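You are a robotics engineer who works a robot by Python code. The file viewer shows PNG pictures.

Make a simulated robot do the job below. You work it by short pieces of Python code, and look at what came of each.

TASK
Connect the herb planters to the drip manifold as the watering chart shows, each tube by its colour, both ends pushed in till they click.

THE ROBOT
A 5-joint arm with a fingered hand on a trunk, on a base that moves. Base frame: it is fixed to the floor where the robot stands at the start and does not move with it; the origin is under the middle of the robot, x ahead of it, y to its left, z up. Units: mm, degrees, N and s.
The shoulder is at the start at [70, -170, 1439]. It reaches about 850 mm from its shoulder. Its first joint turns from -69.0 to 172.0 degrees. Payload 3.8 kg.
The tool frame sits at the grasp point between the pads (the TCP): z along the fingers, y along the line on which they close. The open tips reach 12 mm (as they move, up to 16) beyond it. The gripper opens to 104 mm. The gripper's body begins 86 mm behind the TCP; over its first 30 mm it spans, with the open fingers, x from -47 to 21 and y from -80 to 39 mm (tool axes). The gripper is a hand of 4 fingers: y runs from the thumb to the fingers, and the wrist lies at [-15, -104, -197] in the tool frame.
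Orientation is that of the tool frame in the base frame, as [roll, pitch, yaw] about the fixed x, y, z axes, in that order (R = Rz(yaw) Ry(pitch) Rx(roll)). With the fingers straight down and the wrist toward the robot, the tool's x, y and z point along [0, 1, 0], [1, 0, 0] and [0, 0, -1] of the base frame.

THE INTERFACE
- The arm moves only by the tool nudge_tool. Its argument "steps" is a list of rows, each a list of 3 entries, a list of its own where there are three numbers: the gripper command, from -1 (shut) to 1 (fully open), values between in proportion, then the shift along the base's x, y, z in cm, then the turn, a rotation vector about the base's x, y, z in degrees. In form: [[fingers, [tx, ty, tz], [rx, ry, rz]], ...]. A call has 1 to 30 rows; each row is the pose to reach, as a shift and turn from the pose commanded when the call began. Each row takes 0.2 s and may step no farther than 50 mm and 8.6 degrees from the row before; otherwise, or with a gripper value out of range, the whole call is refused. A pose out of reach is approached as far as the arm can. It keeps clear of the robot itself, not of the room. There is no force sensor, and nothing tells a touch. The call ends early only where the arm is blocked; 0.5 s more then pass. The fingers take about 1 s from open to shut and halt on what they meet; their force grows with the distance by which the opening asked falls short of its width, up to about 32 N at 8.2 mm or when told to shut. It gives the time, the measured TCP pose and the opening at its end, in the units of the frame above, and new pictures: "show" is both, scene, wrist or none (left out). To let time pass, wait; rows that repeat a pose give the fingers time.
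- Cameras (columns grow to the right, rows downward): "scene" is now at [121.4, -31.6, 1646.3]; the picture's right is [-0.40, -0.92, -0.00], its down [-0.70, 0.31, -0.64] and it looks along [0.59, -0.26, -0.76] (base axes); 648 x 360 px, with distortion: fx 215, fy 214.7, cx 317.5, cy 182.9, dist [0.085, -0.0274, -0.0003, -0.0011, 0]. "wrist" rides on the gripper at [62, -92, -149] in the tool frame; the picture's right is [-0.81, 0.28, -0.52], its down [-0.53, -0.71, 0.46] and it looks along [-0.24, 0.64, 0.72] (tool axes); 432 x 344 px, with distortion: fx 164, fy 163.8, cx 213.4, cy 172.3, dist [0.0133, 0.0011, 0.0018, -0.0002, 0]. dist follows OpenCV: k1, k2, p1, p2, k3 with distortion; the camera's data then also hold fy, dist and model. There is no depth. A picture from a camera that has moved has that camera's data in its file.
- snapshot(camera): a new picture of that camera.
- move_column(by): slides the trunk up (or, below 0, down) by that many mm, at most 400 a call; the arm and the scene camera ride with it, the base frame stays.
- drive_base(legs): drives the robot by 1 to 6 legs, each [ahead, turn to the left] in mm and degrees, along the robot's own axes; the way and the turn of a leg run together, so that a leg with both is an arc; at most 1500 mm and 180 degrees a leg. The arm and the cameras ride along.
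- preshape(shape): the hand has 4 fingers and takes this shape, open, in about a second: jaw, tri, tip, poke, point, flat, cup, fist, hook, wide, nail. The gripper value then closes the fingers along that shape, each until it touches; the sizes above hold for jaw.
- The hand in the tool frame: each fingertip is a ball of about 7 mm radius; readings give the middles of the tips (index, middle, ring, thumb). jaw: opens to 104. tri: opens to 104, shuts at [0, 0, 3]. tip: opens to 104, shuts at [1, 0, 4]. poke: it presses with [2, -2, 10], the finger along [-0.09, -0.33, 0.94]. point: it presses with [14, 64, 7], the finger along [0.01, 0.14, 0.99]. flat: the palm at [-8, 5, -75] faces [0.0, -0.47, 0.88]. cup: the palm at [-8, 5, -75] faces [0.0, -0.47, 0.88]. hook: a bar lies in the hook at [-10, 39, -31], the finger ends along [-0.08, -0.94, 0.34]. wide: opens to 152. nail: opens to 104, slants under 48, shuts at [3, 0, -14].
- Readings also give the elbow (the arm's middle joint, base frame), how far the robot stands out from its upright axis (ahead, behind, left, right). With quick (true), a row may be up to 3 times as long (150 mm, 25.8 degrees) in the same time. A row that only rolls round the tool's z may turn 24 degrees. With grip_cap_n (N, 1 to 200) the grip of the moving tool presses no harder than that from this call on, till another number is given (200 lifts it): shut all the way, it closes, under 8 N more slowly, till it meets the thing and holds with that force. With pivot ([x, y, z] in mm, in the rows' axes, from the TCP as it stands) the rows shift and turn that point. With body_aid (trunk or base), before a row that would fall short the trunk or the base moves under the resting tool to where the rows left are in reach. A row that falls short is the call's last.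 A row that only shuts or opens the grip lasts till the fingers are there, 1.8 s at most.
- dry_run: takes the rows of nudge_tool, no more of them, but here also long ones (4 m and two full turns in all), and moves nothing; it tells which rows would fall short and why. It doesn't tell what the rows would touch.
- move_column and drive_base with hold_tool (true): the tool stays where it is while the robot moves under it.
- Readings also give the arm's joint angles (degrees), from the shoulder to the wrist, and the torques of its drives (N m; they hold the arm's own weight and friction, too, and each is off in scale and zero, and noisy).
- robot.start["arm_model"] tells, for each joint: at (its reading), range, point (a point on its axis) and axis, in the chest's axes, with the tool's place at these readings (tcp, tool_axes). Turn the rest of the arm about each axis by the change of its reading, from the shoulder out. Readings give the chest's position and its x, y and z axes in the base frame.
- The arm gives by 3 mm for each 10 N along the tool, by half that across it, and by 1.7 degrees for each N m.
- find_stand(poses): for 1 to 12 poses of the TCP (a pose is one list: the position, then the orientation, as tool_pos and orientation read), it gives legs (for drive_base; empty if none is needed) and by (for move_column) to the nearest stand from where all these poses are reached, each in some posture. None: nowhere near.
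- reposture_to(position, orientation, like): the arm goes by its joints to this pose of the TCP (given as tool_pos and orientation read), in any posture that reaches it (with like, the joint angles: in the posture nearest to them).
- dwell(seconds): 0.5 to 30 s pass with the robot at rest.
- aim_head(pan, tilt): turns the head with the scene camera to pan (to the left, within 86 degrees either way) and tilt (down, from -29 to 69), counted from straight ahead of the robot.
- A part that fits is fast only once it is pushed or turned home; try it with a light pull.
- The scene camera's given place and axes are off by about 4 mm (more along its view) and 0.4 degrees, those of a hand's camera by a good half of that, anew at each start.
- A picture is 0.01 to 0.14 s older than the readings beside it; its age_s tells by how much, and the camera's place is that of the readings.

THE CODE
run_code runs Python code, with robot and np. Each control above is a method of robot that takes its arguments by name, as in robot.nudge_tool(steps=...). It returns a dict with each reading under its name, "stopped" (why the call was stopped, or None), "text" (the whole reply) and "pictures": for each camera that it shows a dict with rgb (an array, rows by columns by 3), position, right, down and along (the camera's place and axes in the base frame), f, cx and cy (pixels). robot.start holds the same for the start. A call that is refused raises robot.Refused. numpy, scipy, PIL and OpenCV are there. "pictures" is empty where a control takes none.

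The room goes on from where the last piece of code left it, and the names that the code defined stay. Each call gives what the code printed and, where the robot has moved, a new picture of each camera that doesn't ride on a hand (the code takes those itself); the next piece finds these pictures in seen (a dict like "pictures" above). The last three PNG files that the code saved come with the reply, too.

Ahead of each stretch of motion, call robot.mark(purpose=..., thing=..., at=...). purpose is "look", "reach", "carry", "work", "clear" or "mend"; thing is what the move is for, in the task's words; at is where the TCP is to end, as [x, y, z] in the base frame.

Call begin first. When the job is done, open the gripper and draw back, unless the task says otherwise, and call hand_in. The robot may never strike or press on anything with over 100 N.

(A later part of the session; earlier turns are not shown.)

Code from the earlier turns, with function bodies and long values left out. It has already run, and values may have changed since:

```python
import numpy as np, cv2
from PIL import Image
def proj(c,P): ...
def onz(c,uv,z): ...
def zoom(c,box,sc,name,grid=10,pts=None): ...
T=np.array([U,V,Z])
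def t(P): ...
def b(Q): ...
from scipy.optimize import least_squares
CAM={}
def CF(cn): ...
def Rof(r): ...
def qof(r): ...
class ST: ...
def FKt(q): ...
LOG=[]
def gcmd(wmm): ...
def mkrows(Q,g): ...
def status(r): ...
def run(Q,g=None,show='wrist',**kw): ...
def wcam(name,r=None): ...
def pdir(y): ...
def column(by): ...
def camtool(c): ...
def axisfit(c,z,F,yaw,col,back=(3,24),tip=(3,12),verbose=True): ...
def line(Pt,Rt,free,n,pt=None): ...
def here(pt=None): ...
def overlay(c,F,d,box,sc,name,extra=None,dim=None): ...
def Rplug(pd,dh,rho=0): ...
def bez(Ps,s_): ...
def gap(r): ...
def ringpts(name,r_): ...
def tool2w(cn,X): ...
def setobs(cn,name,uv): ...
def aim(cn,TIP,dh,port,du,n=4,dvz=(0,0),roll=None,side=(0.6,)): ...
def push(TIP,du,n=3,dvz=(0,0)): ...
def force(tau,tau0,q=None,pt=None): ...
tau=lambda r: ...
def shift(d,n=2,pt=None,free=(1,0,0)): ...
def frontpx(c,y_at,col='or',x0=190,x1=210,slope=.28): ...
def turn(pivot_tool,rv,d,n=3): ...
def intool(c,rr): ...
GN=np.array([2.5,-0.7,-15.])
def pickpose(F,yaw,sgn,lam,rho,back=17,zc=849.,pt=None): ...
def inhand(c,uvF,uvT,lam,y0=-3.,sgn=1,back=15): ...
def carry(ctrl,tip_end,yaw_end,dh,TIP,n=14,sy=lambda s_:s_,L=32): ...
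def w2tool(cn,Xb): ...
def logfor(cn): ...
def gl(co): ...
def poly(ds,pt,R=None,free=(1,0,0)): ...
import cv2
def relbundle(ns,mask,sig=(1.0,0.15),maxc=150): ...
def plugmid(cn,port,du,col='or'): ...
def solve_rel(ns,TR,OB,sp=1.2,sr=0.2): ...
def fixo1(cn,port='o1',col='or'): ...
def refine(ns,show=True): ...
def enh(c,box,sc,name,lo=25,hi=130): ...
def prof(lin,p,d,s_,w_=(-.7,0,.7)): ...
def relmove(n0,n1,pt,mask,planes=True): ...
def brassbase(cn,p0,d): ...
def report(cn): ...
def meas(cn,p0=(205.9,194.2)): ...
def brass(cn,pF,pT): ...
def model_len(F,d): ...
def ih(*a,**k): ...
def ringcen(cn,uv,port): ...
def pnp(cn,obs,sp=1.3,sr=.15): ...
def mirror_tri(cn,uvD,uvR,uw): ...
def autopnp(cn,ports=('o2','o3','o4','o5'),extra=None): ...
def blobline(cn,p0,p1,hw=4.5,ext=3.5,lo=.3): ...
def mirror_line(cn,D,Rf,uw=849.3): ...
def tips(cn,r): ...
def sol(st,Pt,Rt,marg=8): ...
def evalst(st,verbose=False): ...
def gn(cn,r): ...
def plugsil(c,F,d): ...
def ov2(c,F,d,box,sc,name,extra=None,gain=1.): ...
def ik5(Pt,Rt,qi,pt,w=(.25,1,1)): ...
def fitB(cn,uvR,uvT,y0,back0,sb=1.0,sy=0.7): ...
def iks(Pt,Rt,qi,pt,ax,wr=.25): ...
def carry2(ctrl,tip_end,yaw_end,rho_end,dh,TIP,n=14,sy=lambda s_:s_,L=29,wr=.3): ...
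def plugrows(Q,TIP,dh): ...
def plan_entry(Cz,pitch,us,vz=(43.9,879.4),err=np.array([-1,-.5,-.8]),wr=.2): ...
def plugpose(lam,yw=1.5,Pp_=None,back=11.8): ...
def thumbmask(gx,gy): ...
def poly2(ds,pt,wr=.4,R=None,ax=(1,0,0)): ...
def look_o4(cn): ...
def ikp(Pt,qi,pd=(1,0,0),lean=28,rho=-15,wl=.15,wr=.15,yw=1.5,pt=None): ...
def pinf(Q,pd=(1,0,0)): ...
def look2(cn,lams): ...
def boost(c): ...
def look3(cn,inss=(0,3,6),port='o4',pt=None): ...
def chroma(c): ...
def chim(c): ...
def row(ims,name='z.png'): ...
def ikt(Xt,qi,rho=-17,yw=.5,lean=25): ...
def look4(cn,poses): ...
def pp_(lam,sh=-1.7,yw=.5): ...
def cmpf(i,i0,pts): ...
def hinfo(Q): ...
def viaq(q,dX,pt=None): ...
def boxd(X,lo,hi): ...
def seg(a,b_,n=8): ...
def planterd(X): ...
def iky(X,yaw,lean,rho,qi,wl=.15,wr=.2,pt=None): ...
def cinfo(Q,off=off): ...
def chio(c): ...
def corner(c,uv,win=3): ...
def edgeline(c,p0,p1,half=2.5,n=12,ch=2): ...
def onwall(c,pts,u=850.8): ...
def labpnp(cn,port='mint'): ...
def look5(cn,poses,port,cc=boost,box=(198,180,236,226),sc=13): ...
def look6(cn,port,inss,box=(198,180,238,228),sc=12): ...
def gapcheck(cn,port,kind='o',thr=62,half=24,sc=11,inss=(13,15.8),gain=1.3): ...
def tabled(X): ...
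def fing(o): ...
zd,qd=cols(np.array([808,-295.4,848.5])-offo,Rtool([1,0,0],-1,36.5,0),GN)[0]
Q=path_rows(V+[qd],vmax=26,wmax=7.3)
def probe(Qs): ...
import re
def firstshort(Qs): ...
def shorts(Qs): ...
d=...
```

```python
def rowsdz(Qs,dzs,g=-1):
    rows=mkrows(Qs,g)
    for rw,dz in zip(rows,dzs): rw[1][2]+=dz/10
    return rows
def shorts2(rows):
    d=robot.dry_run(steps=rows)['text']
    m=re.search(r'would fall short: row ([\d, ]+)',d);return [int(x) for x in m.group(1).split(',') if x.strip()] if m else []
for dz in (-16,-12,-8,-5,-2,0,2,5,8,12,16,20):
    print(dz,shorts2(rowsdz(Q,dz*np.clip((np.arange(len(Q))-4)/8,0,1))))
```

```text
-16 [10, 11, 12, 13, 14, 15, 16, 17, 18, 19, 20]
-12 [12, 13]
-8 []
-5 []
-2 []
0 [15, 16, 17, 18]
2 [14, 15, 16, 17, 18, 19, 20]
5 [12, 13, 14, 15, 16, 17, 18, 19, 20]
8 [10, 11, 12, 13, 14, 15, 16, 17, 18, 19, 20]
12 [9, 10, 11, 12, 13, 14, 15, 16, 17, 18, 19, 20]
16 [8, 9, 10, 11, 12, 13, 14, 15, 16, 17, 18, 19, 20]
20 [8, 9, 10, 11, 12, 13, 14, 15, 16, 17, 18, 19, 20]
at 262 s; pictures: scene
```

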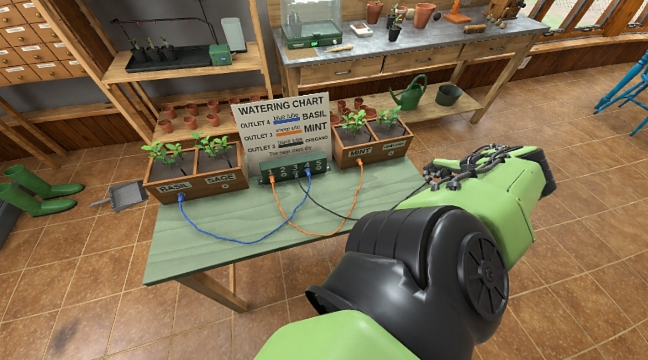

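```python
def run2(Q,dzs,g=None,show='wrist',**kw):
    g=ST.g if g is None else g;rows=rowsdz(Q,dzs,g);assert not shorts2(rows)
    r=robot.nudge_tool(steps=rows,show=show,**kw);ST.q=np.array(Q[-1]);ST.g=rows[-1][0];ST.r=r;LOG.append((ST.q.copy(),ST.C.copy(),ST.h,{k:v for k,v in r.items() if k!='pictures'}))
    status(r);return r
robot.mark(purpose='carry',thing='black tube free plug to the oregano planter',at=b([819,-295,838]).round().tolist())
r=run2(Q,-5.5*np.clip((np.arange(len(Q))-5)/9,0,1),grip_cap_n=10);c=wcam('W148',r);print('gap',gap(r));gn('W148',r)
zoom(boost(CF('W148')),(180,160,255,240),10,'z2.png')
Image.fromarray(c['rgb']).resize((1296,1032),Image.BICUBIC).save('z.png')
```

```text
t 266.7 stop None | tcp [ 819.4 -295.5  862.1] err [-1.5  1.8 -9.9] rot err [-0.59  0.38 -0.33] | w 7.4 tips [3.7, 10.2, -12.8] [3.5, -12.7, -14.9]
   q [-44.8  73.6  38.3  62.9  12.8] dq [-0.6 -0.3  1.9 -2.5 -0.3] tau [-0.89 13.55 -1.71  0.27  0.03]
gap 22.9
GN tcp/cam/joints [[808.6, -296.1, 872.8], [808.8, -294.5, 872.4], [808.2, -295.1, 873.8]] mean [ 808.5 -295.2  873. ] cmd [ 810.  -298.   882.6]
at 267 s; pictures: scene, z2.png, z.png
```

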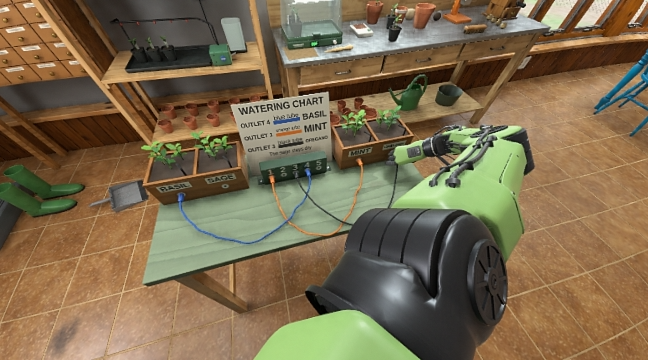

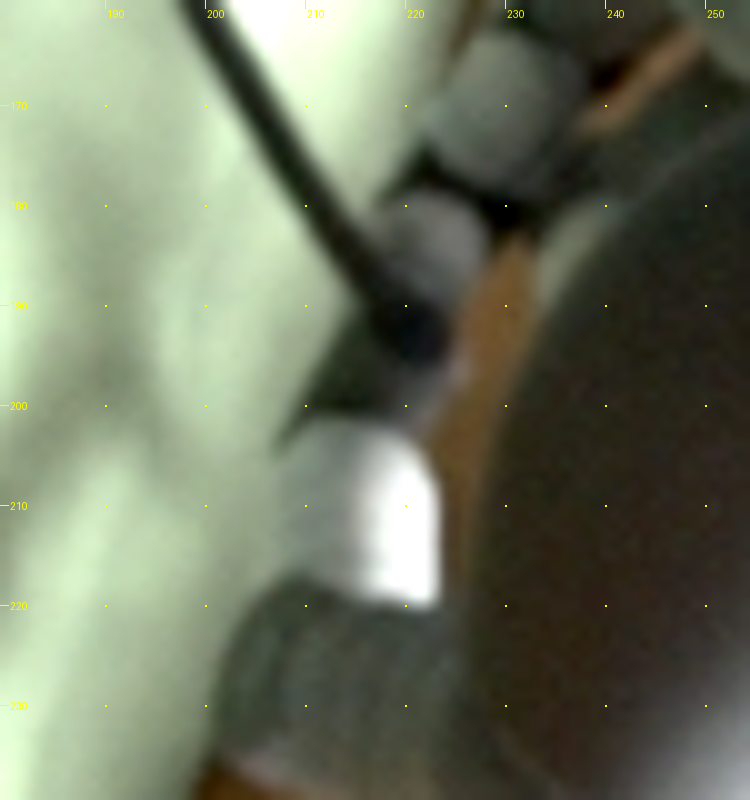

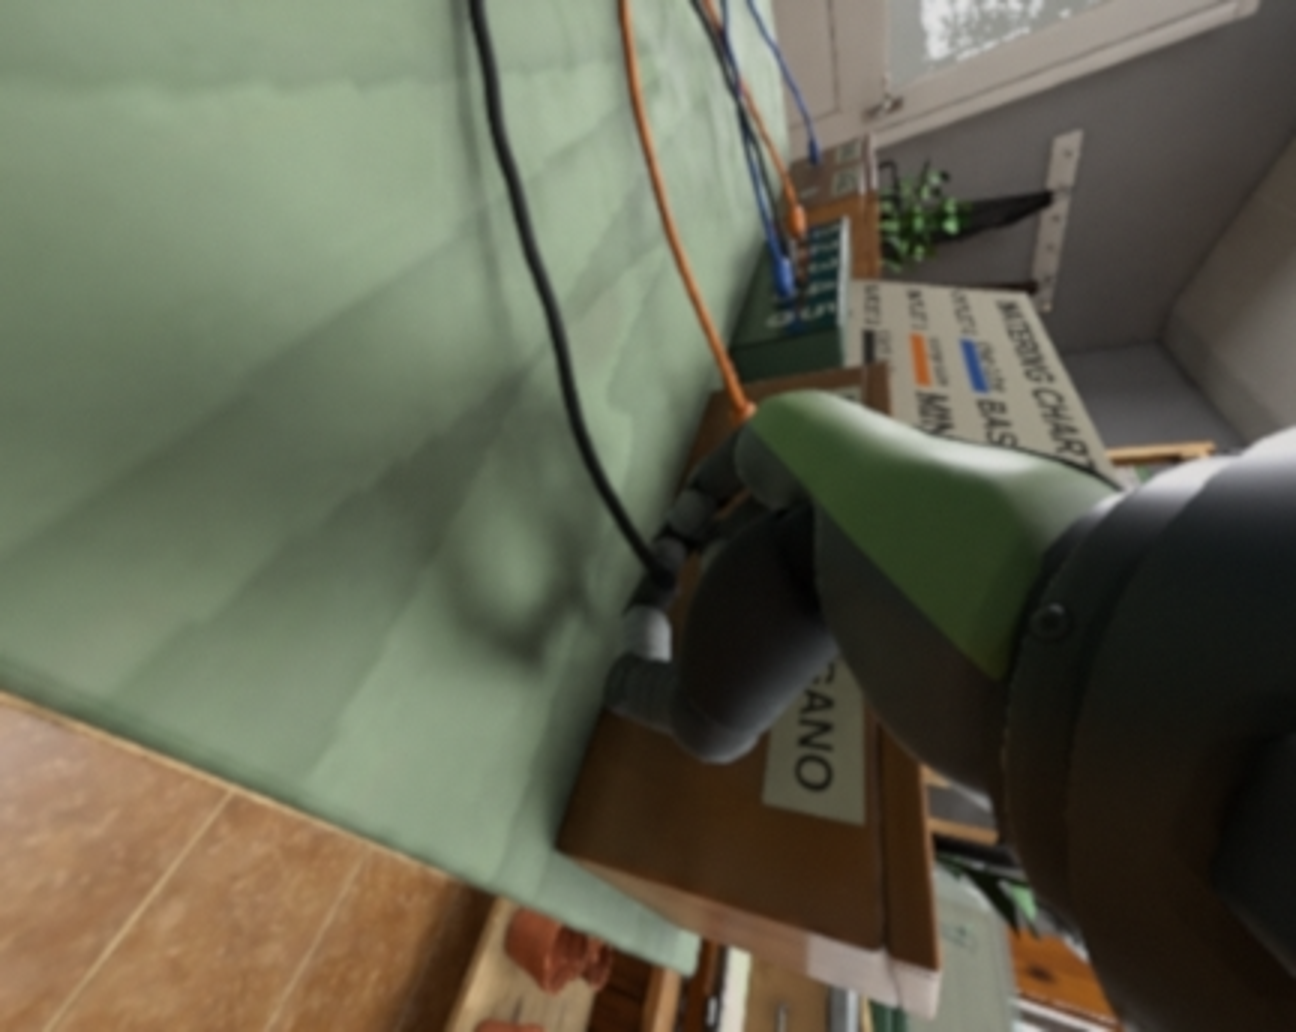

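```python
TF=tau(r);r=column(-23.3);c=wcam('W149');print('gap',gap(r));labpnp('W149','oreg');gn('W149',r);force(tau(r),TF,pt=GN)
enh(CF('W149'),(195,175,240,225),16,'z.png',lo=5,hi=100)
```

```text
t 267.7 stop None | tcp [ 818.8 -293.7  839.5] err [-2.1  3.6 -9.2] rot err [-0.59  0.28 -0.43] | w 7.4 tips [3.7, 10.2, -12.8] [4.2, -13.4, -15.3]
   q [-44.7  73.5  38.3  62.9  12.8] dq [-0.5 -0.4  1.9 -2.5 -0.3] tau [-0.51 13.   -1.39  0.19 -0.04]
   chest [244.3, 48.7, 1253.6] [ 245.2   48.2 1253.6]
gap 23.6
W149 [-0.38  0.34 -0.31 -0.02 -0.01  0.01] [ 0.1  0.4 -0.4]
GN tcp/cam/joints [[807.9, -294.2, 850.1], [809.5, -294.6, 849.4], [808.1, -294.8, 850.1]] mean [ 808.5 -294.5  849.9] cmd [ 810.  -298.   859.3]
F on hand [-1.  -0.6  1.8] +- [0.8 0.6 1.1] resid [ 0.17 -0.33 -0.07  0.01 -0.06]
at 268 s; pictures: scene, z.png
```

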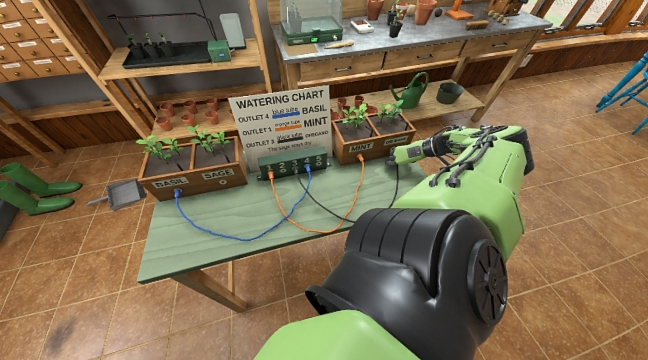

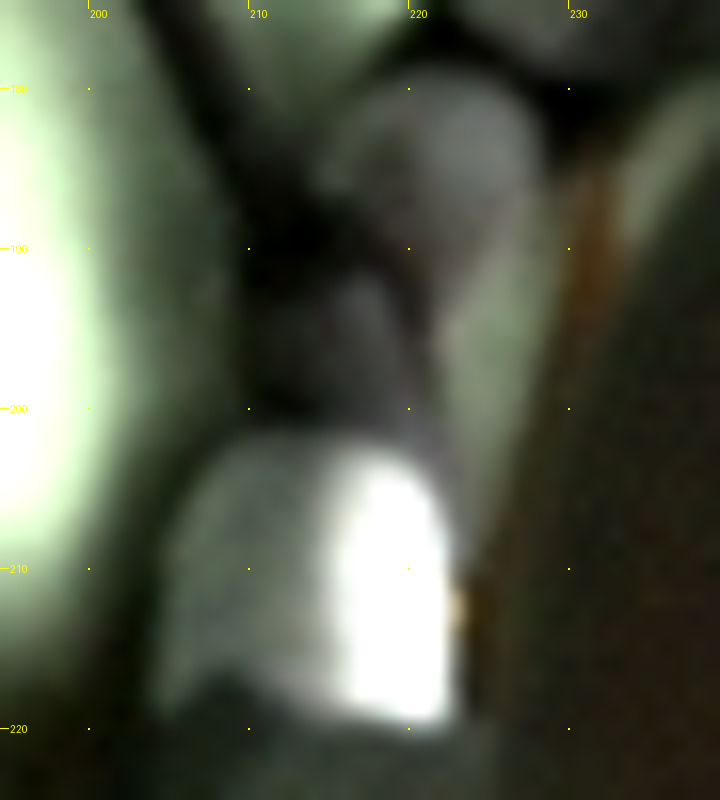

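```python
cn='W149';ctl=camtool(CAM[cn])
def pose5(x):
    la,yw=np.radians(x[3:5]);return np.array(x[:3]),np.array([-np.cos(la)*np.cos(yw),np.sin(yw),np.sin(la)*np.cos(yw)])
def sdist(pg,p):
    return -cv2.pointPolygonTest(pg.astype(np.float32).reshape(-1,1,2),(float(p[0]),float(p[1])),True)
g=CAM[cn]['rgb'].astype(float).mean(2)
for y in (186,189,192,195,198,200,203,206,209,212,215): print(y,g[y,204:229].round(0).astype(int).tolist())
```

```text
186 [35, 32, 31, 28, 17, 10, 8, 9, 9, 10, 18, 26, 28, 24, 23, 25, 27, 33, 37, 40, 43, 45, 46, 43, 34]
189 [33, 28, 25, 23, 22, 15, 10, 6, 6, 5, 5, 6, 11, 12, 17, 23, 26, 28, 32, 36, 37, 43, 47, 45, 39]
192 [33, 29, 25, 25, 27, 17, 7, 5, 7, 7, 10, 13, 16, 23, 22, 16, 16, 23, 33, 40, 47, 53, 53, 47, 42]
195 [40, 35, 29, 26, 23, 17, 13, 12, 15, 16, 19, 19, 24, 28, 32, 28, 21, 24, 42, 56, 55, 53, 53, 49, 40]
198 [43, 36, 32, 27, 23, 18, 11, 11, 12, 12, 16, 19, 23, 24, 28, 30, 29, 28, 36, 50, 53, 52, 49, 43, 30]
200 [39, 31, 26, 23, 19, 18, 13, 10, 8, 8, 11, 17, 20, 24, 27, 32, 36, 34, 37, 46, 51, 52, 47, 38, 25]
203 [26, 20, 16, 17, 22, 31, 33, 33, 31, 32, 36, 44, 55, 63, 67, 64, 55, 45, 43, 44, 45, 42, 36, 24, 20]
206 [17, 16, 24, 37, 41, 38, 36, 37, 37, 40, 50, 65, 81, 92, 106, 117, 119, 98, 66, 47, 42, 36, 27, 19, 18]
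209 [17, 27, 37, 38, 38, 39, 38, 40, 42, 46, 58, 77, 96, 111, 118, 127, 137, 132, 96, 56, 39, 24, 20, 20, 19]
212 [13, 26, 36, 36, 37, 36, 38, 42, 47, 51, 60, 78, 93, 111, 124, 133, 141, 141, 114, 65, 24, 18, 20, 20, 18]
215 [17, 30, 36, 36, 37, 38, 39, 42, 45, 50, 58, 69, 86, 105, 121, 132, 140, 135, 101, 51, 20, 17, 21, 19, 16]
at 268 s; pictures: none, as the robot has not moved
```

```python
edges=[(209.1,190),(209.0,193),(209.2,197),(221.2,192),(221.7,195),(222.2,198),(222.6,200.5),(223.2,203.5),(223.7,206.5),(223.4,209.6),(217,187.3)]
def fitK(cn,edges,brass,uvR,pinch,back0,tipz=None,x0=(-6,-1,-4,47,-1),yw0=-1,syw=3):
    ctl=camtool(CAM[cn])
    def f(x):
        F_,d_=pose5(x);S=plugsil(ctl,F_,d_);bk=(F_-pinch)@d_;P_=F_-bk*d_
        o=[sdist(S[0],p)/.5 for p in edges]+[sdist(S[1],p)/.5 for p in brass]+list((proj(ctl,F_-28*d_)[0]-uvR)/.8)+[(P_[1]-pinch[1])/.6,(bk-back0)/1.5,(x[4]-yw0)/syw,np.linalg.norm((P_-pinch)[[0,2]])/2.5]
        if tipz: o.append((t(tool2w(cn,F_+14.5*d_)[0])[2]-tipz)/.7)
        return np.array(o)
    so=least_squares(f,x0,diff_step=1e-2);F_,d_=pose5(so.x);bk=(F_-pinch)@d_
    print(so.x.round(1),'tip',(F_+15.8*d_).round(1),'pinch',(F_-bk*d_).round(1),'back',round(bk,1),so.fun.round(1));print('world tip',t(tool2w(cn,F_+15.8*d_)[0]).round(1),(T@tool2w(cn,F_)[1]@d_).round(2));return F_,d_
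pin=np.array([3.9,-1.6,-14.]);ims=[]
for tz in (842.4,None):
    F,dh=fitK('W149',edges,[(223.6,212.5)],np.array([213.2,190.3]),pin,15,tz)
    ov2(boost(ctl),F,dh,(200,180,232,222),16,'z.png');ims.append(Image.open('z.png').copy())
row(ims)
```

```text
[-6.2 -1.2 -4.4 46.  -1.5] tip [-17.2  -1.6   7. ] pinch [  3.5  -0.9 -14.4] back 13.9 [ 1.  -0.7 -0.4  0.7  0.2 -0.2 -0.6 -0.9 -0.9  1.   0.9  2.2  0.6 -0.1
  1.2 -0.7 -0.2  0.2  1.5]
world tip [ 838.4 -295.8  843.2] [ 0.98 -0.03 -0.17]
[-6.2 -1.8 -5.  45.  -2.4] tip [-17.4  -2.4   6.2] pinch [  3.3  -1.2 -14.6] back 13.5 [ 0.6 -0.9 -0.5  0.7  0.1 -0.4 -0.8 -1.1 -1.4  0.4  0.8  1.7  0.5 -0.3
  0.7 -1.  -0.5  0.3]
world tip [ 838.  -296.6  844. ] [ 0.99 -0.05 -0.15]
at 268 s; pictures: z.png
```

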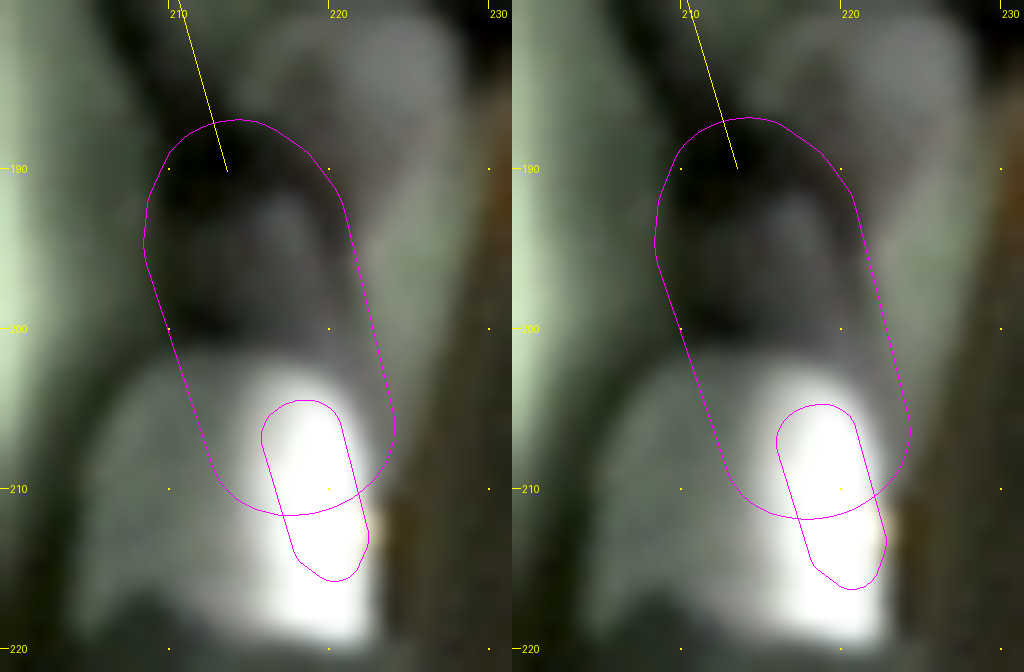

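```python
F,dh=pose5([-6.2,-1.5,-4.7,45.6,-1.9]);TIP=F+15.8*dh;Pp=F-13.7*dh;r=ST.r
a=np.array([t(tool2w('W149',TIP)[0]),t(r['tool_pos'])+T@Rof(r)@TIP,(lambda P,R:P+R@TIP)(*FKt(qof(r)))]);now=a[0]*.5+a[1]*.25+a[2]*.25;print(a.round(1),now.round(1))
goal=here(TIP)[0]+[845.5-now[0],-295.7-now[1],36.6]
Cs=ST.C.copy()
for up in (30,34,38):
    ST.C=Cs+[0,0,up];q=ikp(goal,ST.q,lean=41,rho=0,wl=.03,wr=.4,yw=-1,pt=TIP);q2=ikp(goal+[6,0,0],q,lean=41,rho=0,wl=.03,wr=.4,yw=-1,pt=TIP);print(up);plugrows([q,q2],TIP,dh);pinf([q2])
ST.C=Cs.copy()
```

```text
[[ 838.2 -296.2  843.6]
 [ 836.6 -295.8  844.4]
 [ 836.7 -296.4  844.4]] [ 837.4 -296.2  844. ]
30
[ 847. -299.  890.] yaw -0.9 pitch -5.6 rho 0 cam [ 687. -392.  959.] q [-42.  73.  35.  66.  10.]
[ 853. -299.  890.] yaw -0.9 pitch -1.8 rho 0 cam [ 689. -392.  948.] q [-39.  71.  34.  66.   7.]
[ 823.3 -298.4  891.2] skew -1.0 lean 43.8 rho 0.0 mid [ 802. -300.  931.] ring [ 807. -301.  948.] cam [ 689. -392.  948.] q [-39.   71.5  33.6  66.3   6.6]
34
[ 847. -299.  890.] yaw -0.9 pitch -3.6 rho 0 cam [ 685. -392.  953.] q [-40.  72.  34.  66.   8.]
[ 853. -299.  890.] yaw -0.9 pitch 0.5 rho 0 cam [ 687. -392.  941.] q [-37.  70.  33.  66.   4.]
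[ 823.3 -298.4  890. ] skew -1.0 lean 46.1 rho 0.1 mid [ 801. -300.  929.] ring [ 805. -301.  946.] cam [ 687. -392.  941.] q [-37.2  70.   32.8  66.3   4. ]
38
[ 847. -299.  890.] yaw -0.9 pitch -1.4 rho 0 cam [ 683. -392.  947.] q [-39.  70.  34.  66.   5.]
[ 853. -299.  890.] yaw -0.9 pitch 3.3 rho 0 cam [ 684. -392.  933.] q [-35.  68.  32.  67.   1.]
[ 823.3 -298.4  888.6] skew -1.0 lean 48.9 rho 0.1 mid [ 799. -300.  927.] ring [ 802. -301.  944.] cam [ 684. -392.  933.] q [-35.2  68.2  31.6  66.6   0.9]
at 268 s; pictures: none, as the robot has not moved
```

```python
robot.mark(purpose='carry',thing='black tube free plug to the oregano inlet',at=b([828,-295,875]).round().tolist())
r=column(28);X1=here(TIP)[0];q=ST.q;Q=[]
for s_,sz in ((.3,.45),(.75,.9),(1,1)):
    q=ikp(X1+(goal-X1)*[s_,sz,sz],q,lean=40,rho=0,wl=.03,wr=.4,yw=-1*s_,pt=TIP);Q.append(q)
plugrows(Q,TIP,dh)
r=run(Q,grip_cap_n=13);c=wcam('W150',r);look5('W150',[(F,dh)],'oreg');print(gap(r))
enh(CF('W150'),(198,180,236,226),16,'z2.png',lo=5,hi=90)
```

```text
t 268.7 stop None | tcp [ 819.6 -294.3  866.7] err [ -1.3   3.  -10. ] rot err [-0.59  0.47 -0.13] | w 7.4 tips [3.7, 10.2, -12.8] [4.2, -13.4, -15.3]
   q [-44.8  73.7  38.2  63.2  12.9] dq [-0.6 -0.2  1.8 -2.2 -0.2] tau [ 0.22 14.21 -2.06  0.4   0.09]
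   chest [245.4, 46.4, 1280.2] [ 245.2   48.2 1281.6]
[ 841. -299.  886.] yaw -1.6 pitch -9.0 rho 0 cam [ 685. -391.  963.] q [-44.  74.  36.  66.  13.]
[ 845. -299.  889.] yaw -1.2 pitch -7.9 rho 0 cam [ 687. -392.  964.] q [-43.  74.  35.  66.  12.]
[ 847. -299.  890.] yaw -0.9 pitch -6.6 rho 0 cam [ 688. -392.  962.] q [-42.  74.  35.  67.  11.]
t 269.8 stop None | tcp [ 827.3 -295.7  875.9] err [-1.9  1.5 -8.7] rot err [-0.4   0.03 -0.52] | w 6.7 tips [8.5, 8.8, -13.3] [1.4, -12.2, -14.8]
   q [-42.7  73.1  36.7  64.1  10.5] dq [-0.23 -0.68  1.72 -2.49 -0.65] tau [ 0.34 13.87 -1.55  0.25  0.  ]
W150 [ 0.1  -0.41  0.07  0.02  0.   -0.  ] [-0.1  0.2 -0.3]
tip [[845.7, -296.3, 880.7], [844.9, -297.5, 881.7], [844.9, -296.5, 880.2]] fused [ 845.3 -296.7  880.8] dir [ 0.99 -0.03 -0.12] cmd [ 846.8 -298.9  890.3]
21.0
at 270 s; pictures: scene, z.png, z2.png
```

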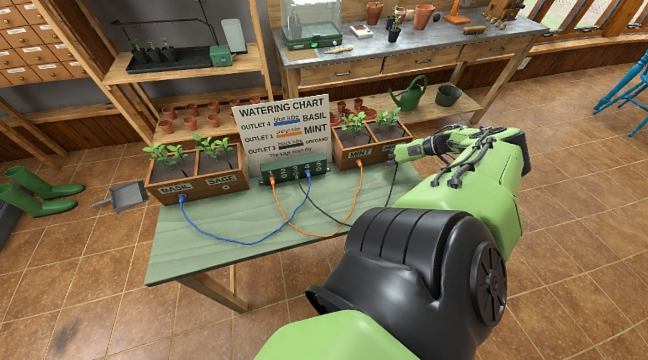

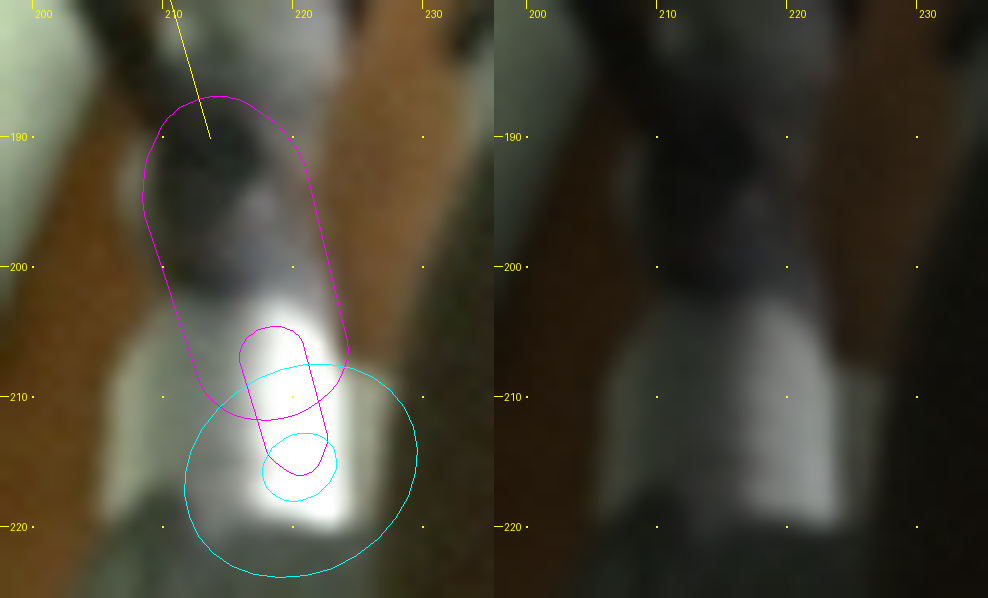

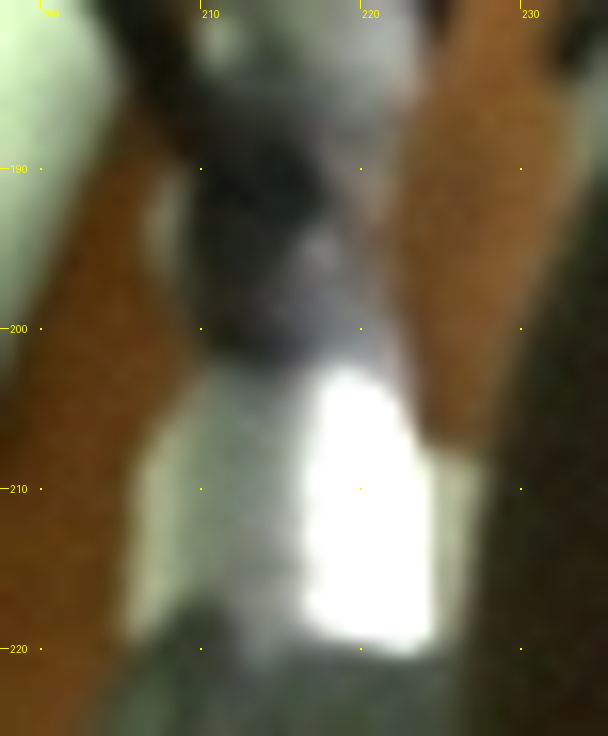

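```python
robot.mark(purpose='mend',thing='black plug, lay it flat and pinch anew',at=b([820,-295,839]).round().tolist())
Xg=here(GN)[0];tg=np.array([810.5,-298.5,859.3+28]);q=ST.q;Q=[]
for s_ in (.5,1):
    q=iky(Xg+(tg-Xg)*s_,0,36,0,q,wl=.03,wr=.4);Q.append(q)
pinf(Q)
r=run(Q,grip_cap_n=8);print(gap(r));TF=tau(r)
r=column(-28.5);gn('W150',r);force(tau(r),TF,pt=GN)
r=run([ST.q],g=[gcmd(22)],grip_cap_n=22);c=wcam('W151',r);labpnp('W151','oreg');gn('W151',r);print(gap(r));force(tau(r),TF,pt=GN)
enh(CF('W151'),(195,175,240,228),15,'z.png',lo=3,hi=90)
```

```text
[ 813.8 -298.6  890. ] skew 0.0 lean 37.0 rho 0.0 mid [ 798. -300.  932.] ring [ 805. -301.  949.] cam [ 685. -390.  962.] q [-43.7  74.1  36.   65.6  13.1]
[ 810.1 -298.8  886.4] skew 0.0 lean 36.8 rho 0.0 mid [ 794. -300.  929.] ring [ 801. -301.  945.] cam [ 682. -391.  959.] q [-44.   73.8  36.2  65.4  12.8]
t 270.6 stop None | tcp [ 819.2 -294.9  868.9] err [-2.3  2.9 -7.9] rot err [-0.55 -0.17 -0.52] | w 6.7 tips [4.5, 9.7, -12.6] [4.5, -14.0, -14.7]
   q [-44.1  73.   37.9  62.9  12.1] dq [-0.15 -0.76  1.67 -2.5  -0.69] tau [-4.400e-01  1.363e+01 -1.420e+00  2.400e-01 -1.000e-02]
23.7
t 271.6 stop None | tcp [ 818.9 -296.3  840.4] err [-2.6  1.5 -7.9] rot err [-0.71 -0.17 -0.54] | w 6.8 tips [4.5, 9.7, -12.6] [3.5, -13.9, -14.3]
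   q [-44.1  73.   38.   62.8  12. ] dq [-0.15 -0.76  1.77 -2.6  -0.79] tau [-0.81 14.16 -0.94  0.31  0.08]
   chest [244.0, 48.0, 1255.6] [ 245.2   48.2 1253.1]
GN tcp/cam/joints [[807.8, -296.8, 850.9], [816.8, -295.2, 885.1], [808.5, -295.6, 848.3]] mean [ 811.  -295.8  861.4] cmd [ 810.5 -298.5  858.8]
F on hand [-0.1 -0.7  0.4] +- [0.8 0.6 1.1] resid [-0.52  0.56  0.17 -0.02  0.08]
t 273.1 stop None | tcp [ 821.  -295.   840.3] err [-0.4  2.8 -8. ] rot err [-0.55 -0.17 -0.52] | w 23.3 tips [3.4, 18.2, -12.9] [1.9, -19.8, -14.8]
   q [-44.1  73.   38.   62.8  12.1] dq [-0.15 -0.76  1.77 -2.6  -0.69] tau [ 0.04 13.54 -1.57  0.35  0.  ]
W151 [-0.4   0.69 -0.37 -0.03 -0.01  0.02] [ 0.2  0.2 -0.2]
GN tcp/cam/joints [[810.0, -295.5, 850.8], [809.5, -295.0, 849.7], [808.5, -295.6, 848.3]] mean [ 809.3 -295.3  849.6] cmd [ 810.5 -298.5  858.8]
38.0
F on hand [ 0.5 -0.1 -0.8] +- [0.8 0.6 1.1] resid [ 0.49 -0.21 -0.12  0.    0.  ]
at 273 s; pictures: scene, z.png
```

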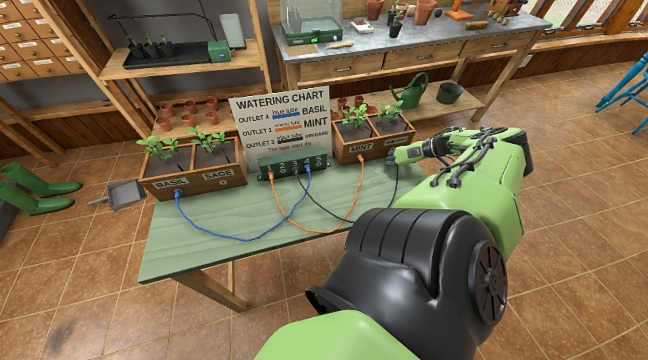

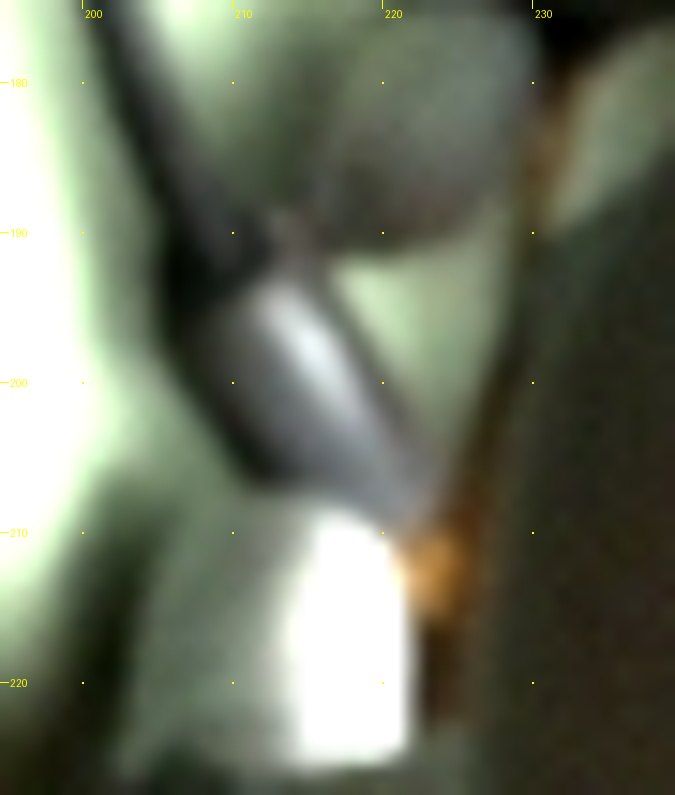

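```python
c=CF('W151');a=t(onz(c,np.array([209.2,192.5]),846.5));b2=t(onz(c,np.array([224.2,214.8]),846.5));print(a.round(1),b2.round(1),np.linalg.norm(a-b2))
def fitflat(cn,edges,brass,uvR,x0):
    c=CF(cn)
    def ps(x): return b([x[0],x[1],846.5+x[3]]),T.T@pdir(x[2])
    def f(x):
        F_,d_=ps(x);S=plugsil(c,F_,d_)
        return np.array([sdist(S[0],p)/.5 for p in edges]+[sdist(S[1],p)/.6 for p in brass]+list((proj(c,F_-28*d_)[0]-uvR)/.7)+[x[3]/.7])
    so=least_squares(f,x0,x_scale=1,jac=lambda x:np.array([(f(x+e*.2)-f(x-e*.2))/.4 for e in np.eye(4)]).T);print(so.x.round(1),so.fun.round(1));return ps(so.x),so.x
(Fw,dw),x=fitflat('W151',[(204.7,193),(205.3,197.5),(207.7,202),(210.3,206),(216.6,192.3),(219,197),(221.7,201.5),(223.5,205),(223.6,208)],[(225.6,212.5),(224.8,216)],np.array([209.2,192.3]),[826,-296,3,0])
ov2(boost(c),Fw,dw,(198,180,234,222),16,'z.png');print(w2tool('W151',Fw).round(1))
```

```text
[ 795.7 -297.1  846.5] [ 842.9 -293.9  846.5] 47.25657334528523
[ 8.231e+02 -2.967e+02  1.700e+00  3.000e-01] [ 1.1 -0.1 -0.3 -0.2  0.1 -0.5 -0.2 -0.5 -0.6  2.   1.4 -0.1  0.2  0.4]
[-6.6 -2.3 -4.5]
at 273 s; pictures: z.png
```

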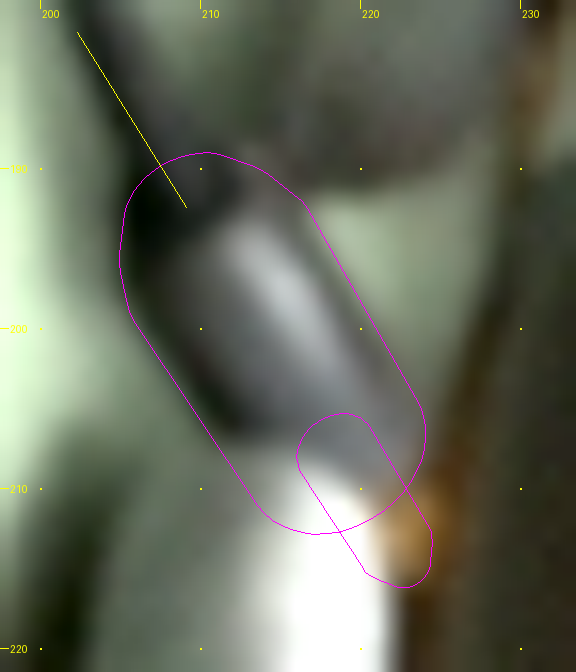

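```python
robot.mark(purpose='reach',thing='black tube free plug',at=b([820,-296,839]).round().tolist())
q=iky(here(GN)[0]+[0,-1.2,-.8],0,36,0,ST.q,wl=.03,wr=.4)
r=run([q,q],g=[gcmd(22),-1],grip_cap_n=7);c=wcam('W152',r);labpnp('W152','oreg');gn('W152',r);print(gap(r));force(tau(r),TF,pt=GN)
enh(CF('W152'),(195,175,240,228),15,'z.png',lo=3,hi=90)
```

```text
t 274.8 stop None | tcp [ 820.7 -297.1  839.6] err [-1.   1.9 -8. ] rot err [-0.62  0.28 -0.48] | w 9.0 tips [2.6, 11.1, -13.8] [1.9, -13.5, -14.9]
   q [-43.8  72.9  37.5  63.3  11.7] dq [-0.38 -0.41  1.69 -2.24 -0.29] tau [-0.46 13.69 -1.84  0.32  0.06]
W152 [-0.6  -0.56  0.44  0.03 -0.03  0.  ] [-0.1  0.4 -0.2]
GN tcp/cam/joints [[809.6, -297.6, 850.0], [809.2, -296.6, 848.6], [809.0, -296.6, 849.7]] mean [ 809.3 -296.9  849.4] cmd [ 810.5 -299.7  858. ]
24.6
F on hand [ 1.3  0.6 -1.4] +- [0.8 0.6 1.1] resid [ 0.32  0.08 -0.06 -0.01  0.06]
at 275 s; pictures: scene, z.png
```

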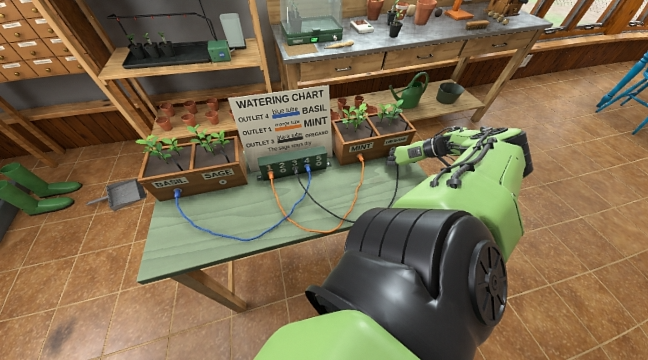

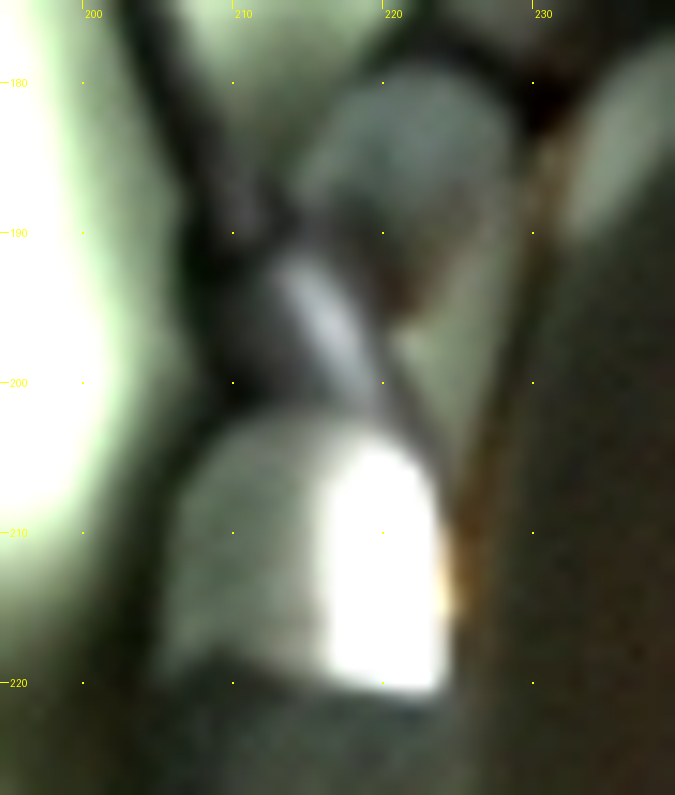

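```python
E=[(206.0,191.5),(206.5,196.5),(208.3,200.7),(220.6,197.6),(222.5,201.3),(224.2,205),(224.4,207.5)]
(Fw,dw),x=fitflat('W152',E,[(225.2,213.5),(224.6,216.3)],np.array([210.6,190.3]),[823,-297,0,0])
F1=w2tool('W152',Fw);d1=w2tool('W152',Fw+dw)-F1;print(F1.round(1),d1.round(3),(F1+15.8*d1).round(1))
F,dh=fitK('W152',E,[(225.2,213.5),(224.6,216.3)],np.array([210.6,190.3]),np.array([2.3,-1.2,-14.3]),13.8,846.8,x0=(-6.5,-1,-5,37,-.5),yw0=0)
ims=[]
for F_,d_ in ((F1,d1),(F,dh)):
    ov2(boost(camtool(CAM['W152'])),F_,d_,(200,180,232,222),16,'z.png');ims.append(Image.open('z.png').copy())
row(ims)
```

```text
[ 8.220e+02 -2.987e+02 -2.700e+00  1.000e-01] [ 0.7 -0.4  0.1 -0.5 -0.1 -0.1 -0.2  1.   0.5 -0.4  0.3  0.2]
[-6.5 -2.6 -5.7] [-0.795 -0.037  0.605] [-19.1  -3.2   3.9]
[-7.2 -1.8 -4.7 35.9 -2.1] tip [-20.   -2.3   4.6] pinch [  3.6  -1.3 -12.5] back 13.4 [ 0.3 -0.5  0.1 -0.4 -0.3 -0.5 -0.3  0.4  0.1 -0.7  0.4 -0.1 -0.3 -0.7
  0.9 -0.3]
world tip [ 839.  -298.6  846.6] [ 1.   -0.05  0.02]
at 275 s; pictures: z.png
```

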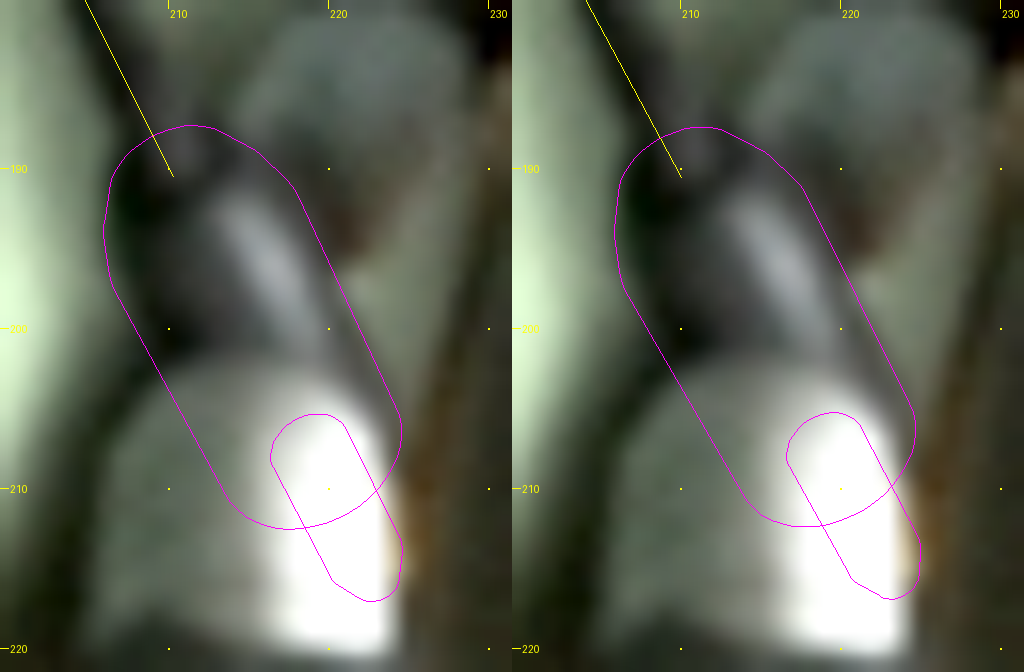

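```python
F,dh=pose5([-7.1,-1.9,-4.9,36.,-2.1]);TIP=F+15.8*dh;Pp=F-13.3*dh;r=ST.r
a=np.array([t(tool2w('W152',TIP)[0]),t(r['tool_pos'])+T@Rof(r)@TIP,(lambda P,R:P+R@TIP)(*FKt(qof(r)))]);now=a[0]*.5+a[1]*.25+a[2]*.25;print(a.round(1),now.round(1))
goal=here(TIP)[0]+[845.5-now[0],-295.7-now[1],33.2]
Cs=ST.C.copy();best=None
for up in (18,20,22,24,26,28):
    ST.C=Cs+[0,0,up];q2=ikp(goal+[6,0,0],ST.q,lean=39,rho=0,wl=.03,wr=.4,yw=-1,pt=TIP);R=FKt(q2)[1];la=np.degrees(np.arctan2(R[0,2],-R[0,0]));print(up,round(la,1))
    if best is None or abs(la-39.5)<best[0]: best=(abs(la-39.5),up)
ST.C=Cs.copy();up=best[1]
robot.mark(purpose='carry',thing='black tube free plug to the oregano inlet',at=b([827,-295,872]).round().tolist())
r=column(up);X1=here(TIP)[0];q=ST.q;Q=[]
for s_,sz in ((.3,.4),(.75,.85),(1,1)):
    q=ikp(X1+(goal-X1)*[s_,sz,sz],q,lean=37,rho=0,wl=.03,wr=.4,yw=-1*s_,pt=TIP);Q.append(q)
plugrows(Q,TIP,dh)
r=run(Q,grip_cap_n=9);c=wcam('W153',r);look5('W153',[(F,dh)],'oreg');print(gap(r))
enh(CF('W153'),(198,180,236,226),16,'z2.png',lo=3,hi=90)
```

```text
[[ 838.7 -298.7  846.7]
 [ 839.1 -299.6  848.2]
 [ 838.5 -298.6  847.9]] [ 838.8 -298.9  847.4]
18 38.7
20 39.6
22 40.6
24 41.6
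26 42.7
28 43.8
t 275.8 stop None | tcp [ 820.3 -296.9  858.2] err [-1.3  2.1 -9.4] rot err [-0.3   0.38 -0.34] | w 8.9 tips [2.6, 11.1, -13.8] [1.9, -13.5, -14.9]
   q [-43.8  73.   37.4  63.6  11.8] dq [-0.38 -0.31  1.59 -1.94 -0.19] tau [-0.16 14.17 -1.94  0.4   0.04]
   chest [245.9, 48.3, 1273.9] [ 245.2   48.2 1273.1]
[ 842. -300.  882.] yaw -1.8 pitch 0.4 rho 0 cam [ 685. -391.  957.] q [-44.  74.  36.  66.  13.]
[ 845. -299.  888.] yaw -1.3 pitch -0.2 rho 0 cam [ 690. -391.  964.] q [-45.  75.  36.  67.  14.]
[ 847. -298.  889.] yaw -1.1 pitch 0.2 rho 0 cam [ 691. -391.  965.] q [-44.  76.  36.  67.  14.]
t 276.8 stop None | tcp [ 827.  -291.9  872.8] err [-1.1  4.2 -8.5] rot err [-0.42  0.27  0.  ] | w 8.8 tips [3.6, 10.4, -12.9] [3.1, -13.5, -15.3]
   q [-44.9  75.3  37.2  65.1  13.9] dq [-0.47 -0.25  1.6  -1.88 -0.3 ] tau [ 3.800e-01  1.381e+01 -1.920e+00  2.800e-01  1.000e-02]
W153 [-0.22  0.29 -0.46 -0.02 -0.    0.01] [ 0.1  0.5 -0.6]
tip [[845.4, -294.8, 879.8], [845.7, -294.0, 880.9], [845.3, -295.1, 882.1]] fused [ 845.4 -294.7  880.7] dir [ 1.   -0.02 -0.  ] cmd [ 846.8 -298.3  889.5]
23.9
at 277 s; pictures: scene, z.png, z2.png
```

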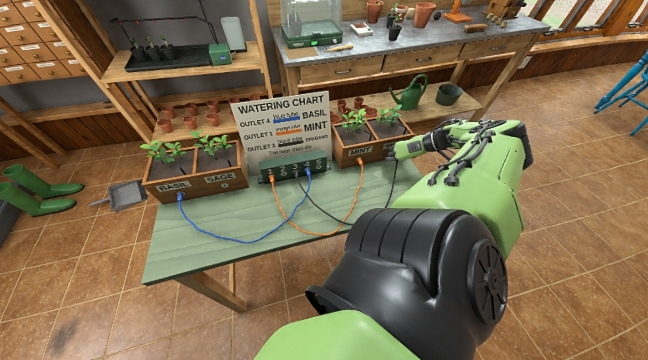

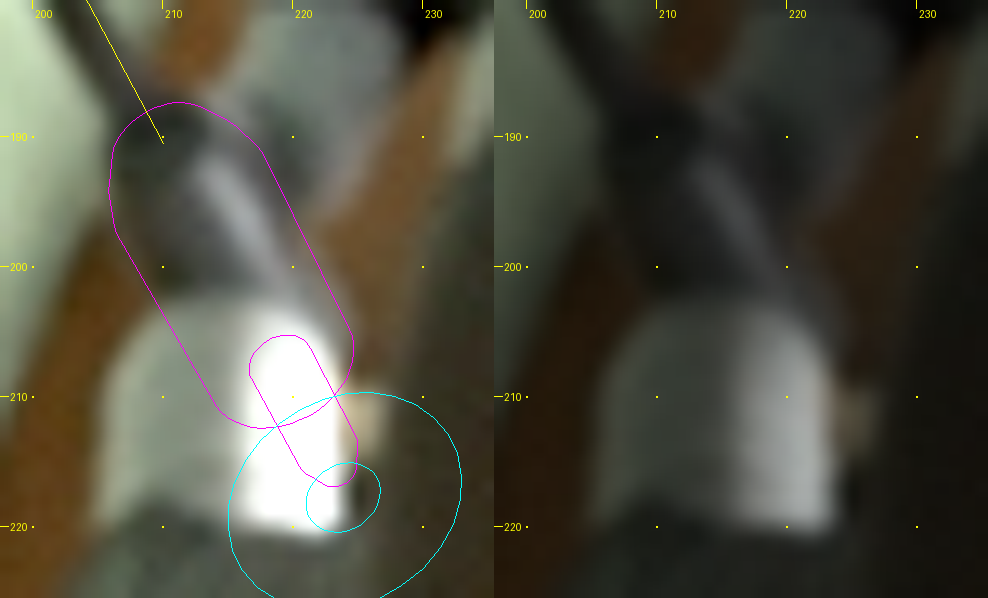

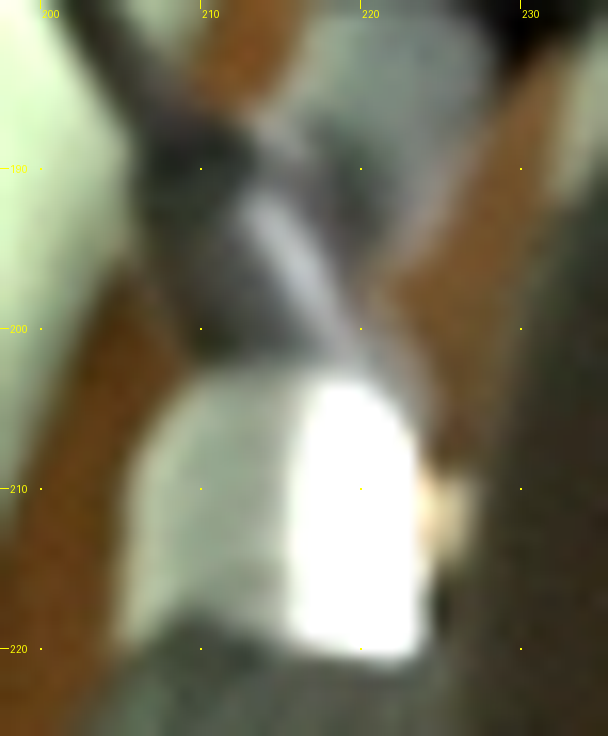

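```python
robot.mark(purpose='work',thing='black plug into the oregano inlet',at=b([838,-295,872]).round().tolist())
TF=tau(r);X1=here(TIP)[0];q=ST.q;Q=[]
for d in ((2,-.9,-.6),(4.2,-1,-.6),(6.5,-1,-.6)):
    q=ikp(X1+d,q,lean=39,rho=0,wl=.03,wr=.4,yw=-1,pt=TIP);Q.append(q)
plugrows(Q,TIP,dh)
r=run(Q);c=wcam('W154',r);force(tau(r),TF);look5('W154',[(F,dh)],'oreg');print(gap(r),(tau(r)-TF).round(2))
```

```text
[ 849. -299.  889.] yaw -1.1 pitch 2.0 rho 0 cam [ 691. -392.  960.] q [-43.  75.  35.  67.  12.]
[ 851. -299.  889.] yaw -1.1 pitch 3.4 rho 0 cam [ 691. -392.  956.] q [-42.  74.  35.  67.  11.]
[ 853. -299.  889.] yaw -1.1 pitch 4.8 rho 0 cam [ 692. -392.  952.] q [-41.  73.  34.  67.  10.]
t 277.7 stop None | tcp [ 834.4 -294.3  870.4] err [-0.9  2.8 -8.8] rot err [-0.21  0.36 -0.09] | w 8.8 tips [3.6, 10.4, -12.9] [3.1, -13.5, -15.3]
   q [-41.6  73.2  35.8  64.9   9.8] dq [-0.5  -0.27  1.52 -1.71 -0.25] tau [ 2.800e-01  1.443e+01 -1.940e+00  3.700e-01 -1.000e-02]
F on hand [ 0.2 -0.  -1.2] +- [0.9 0.6 1.1] resid [-0.27  0.18  0.06 -0.    0.01]
W154 [-1.07  0.14 -0.27 -0.01 -0.03  0.02] [ 0.1  0.8 -0.7]
tip [[852.3, -295.6, 879.0], [852.4, -296.5, 880.0], [851.5, -296.2, 881.7]] fused [ 852.1 -296.   879.9] dir [ 1.   -0.02  0.07] cmd [ 853.3 -299.3  888.9]
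23.9 [-0.1   0.62 -0.02  0.09 -0.02]
at 278 s; pictures: scene, z.png
```

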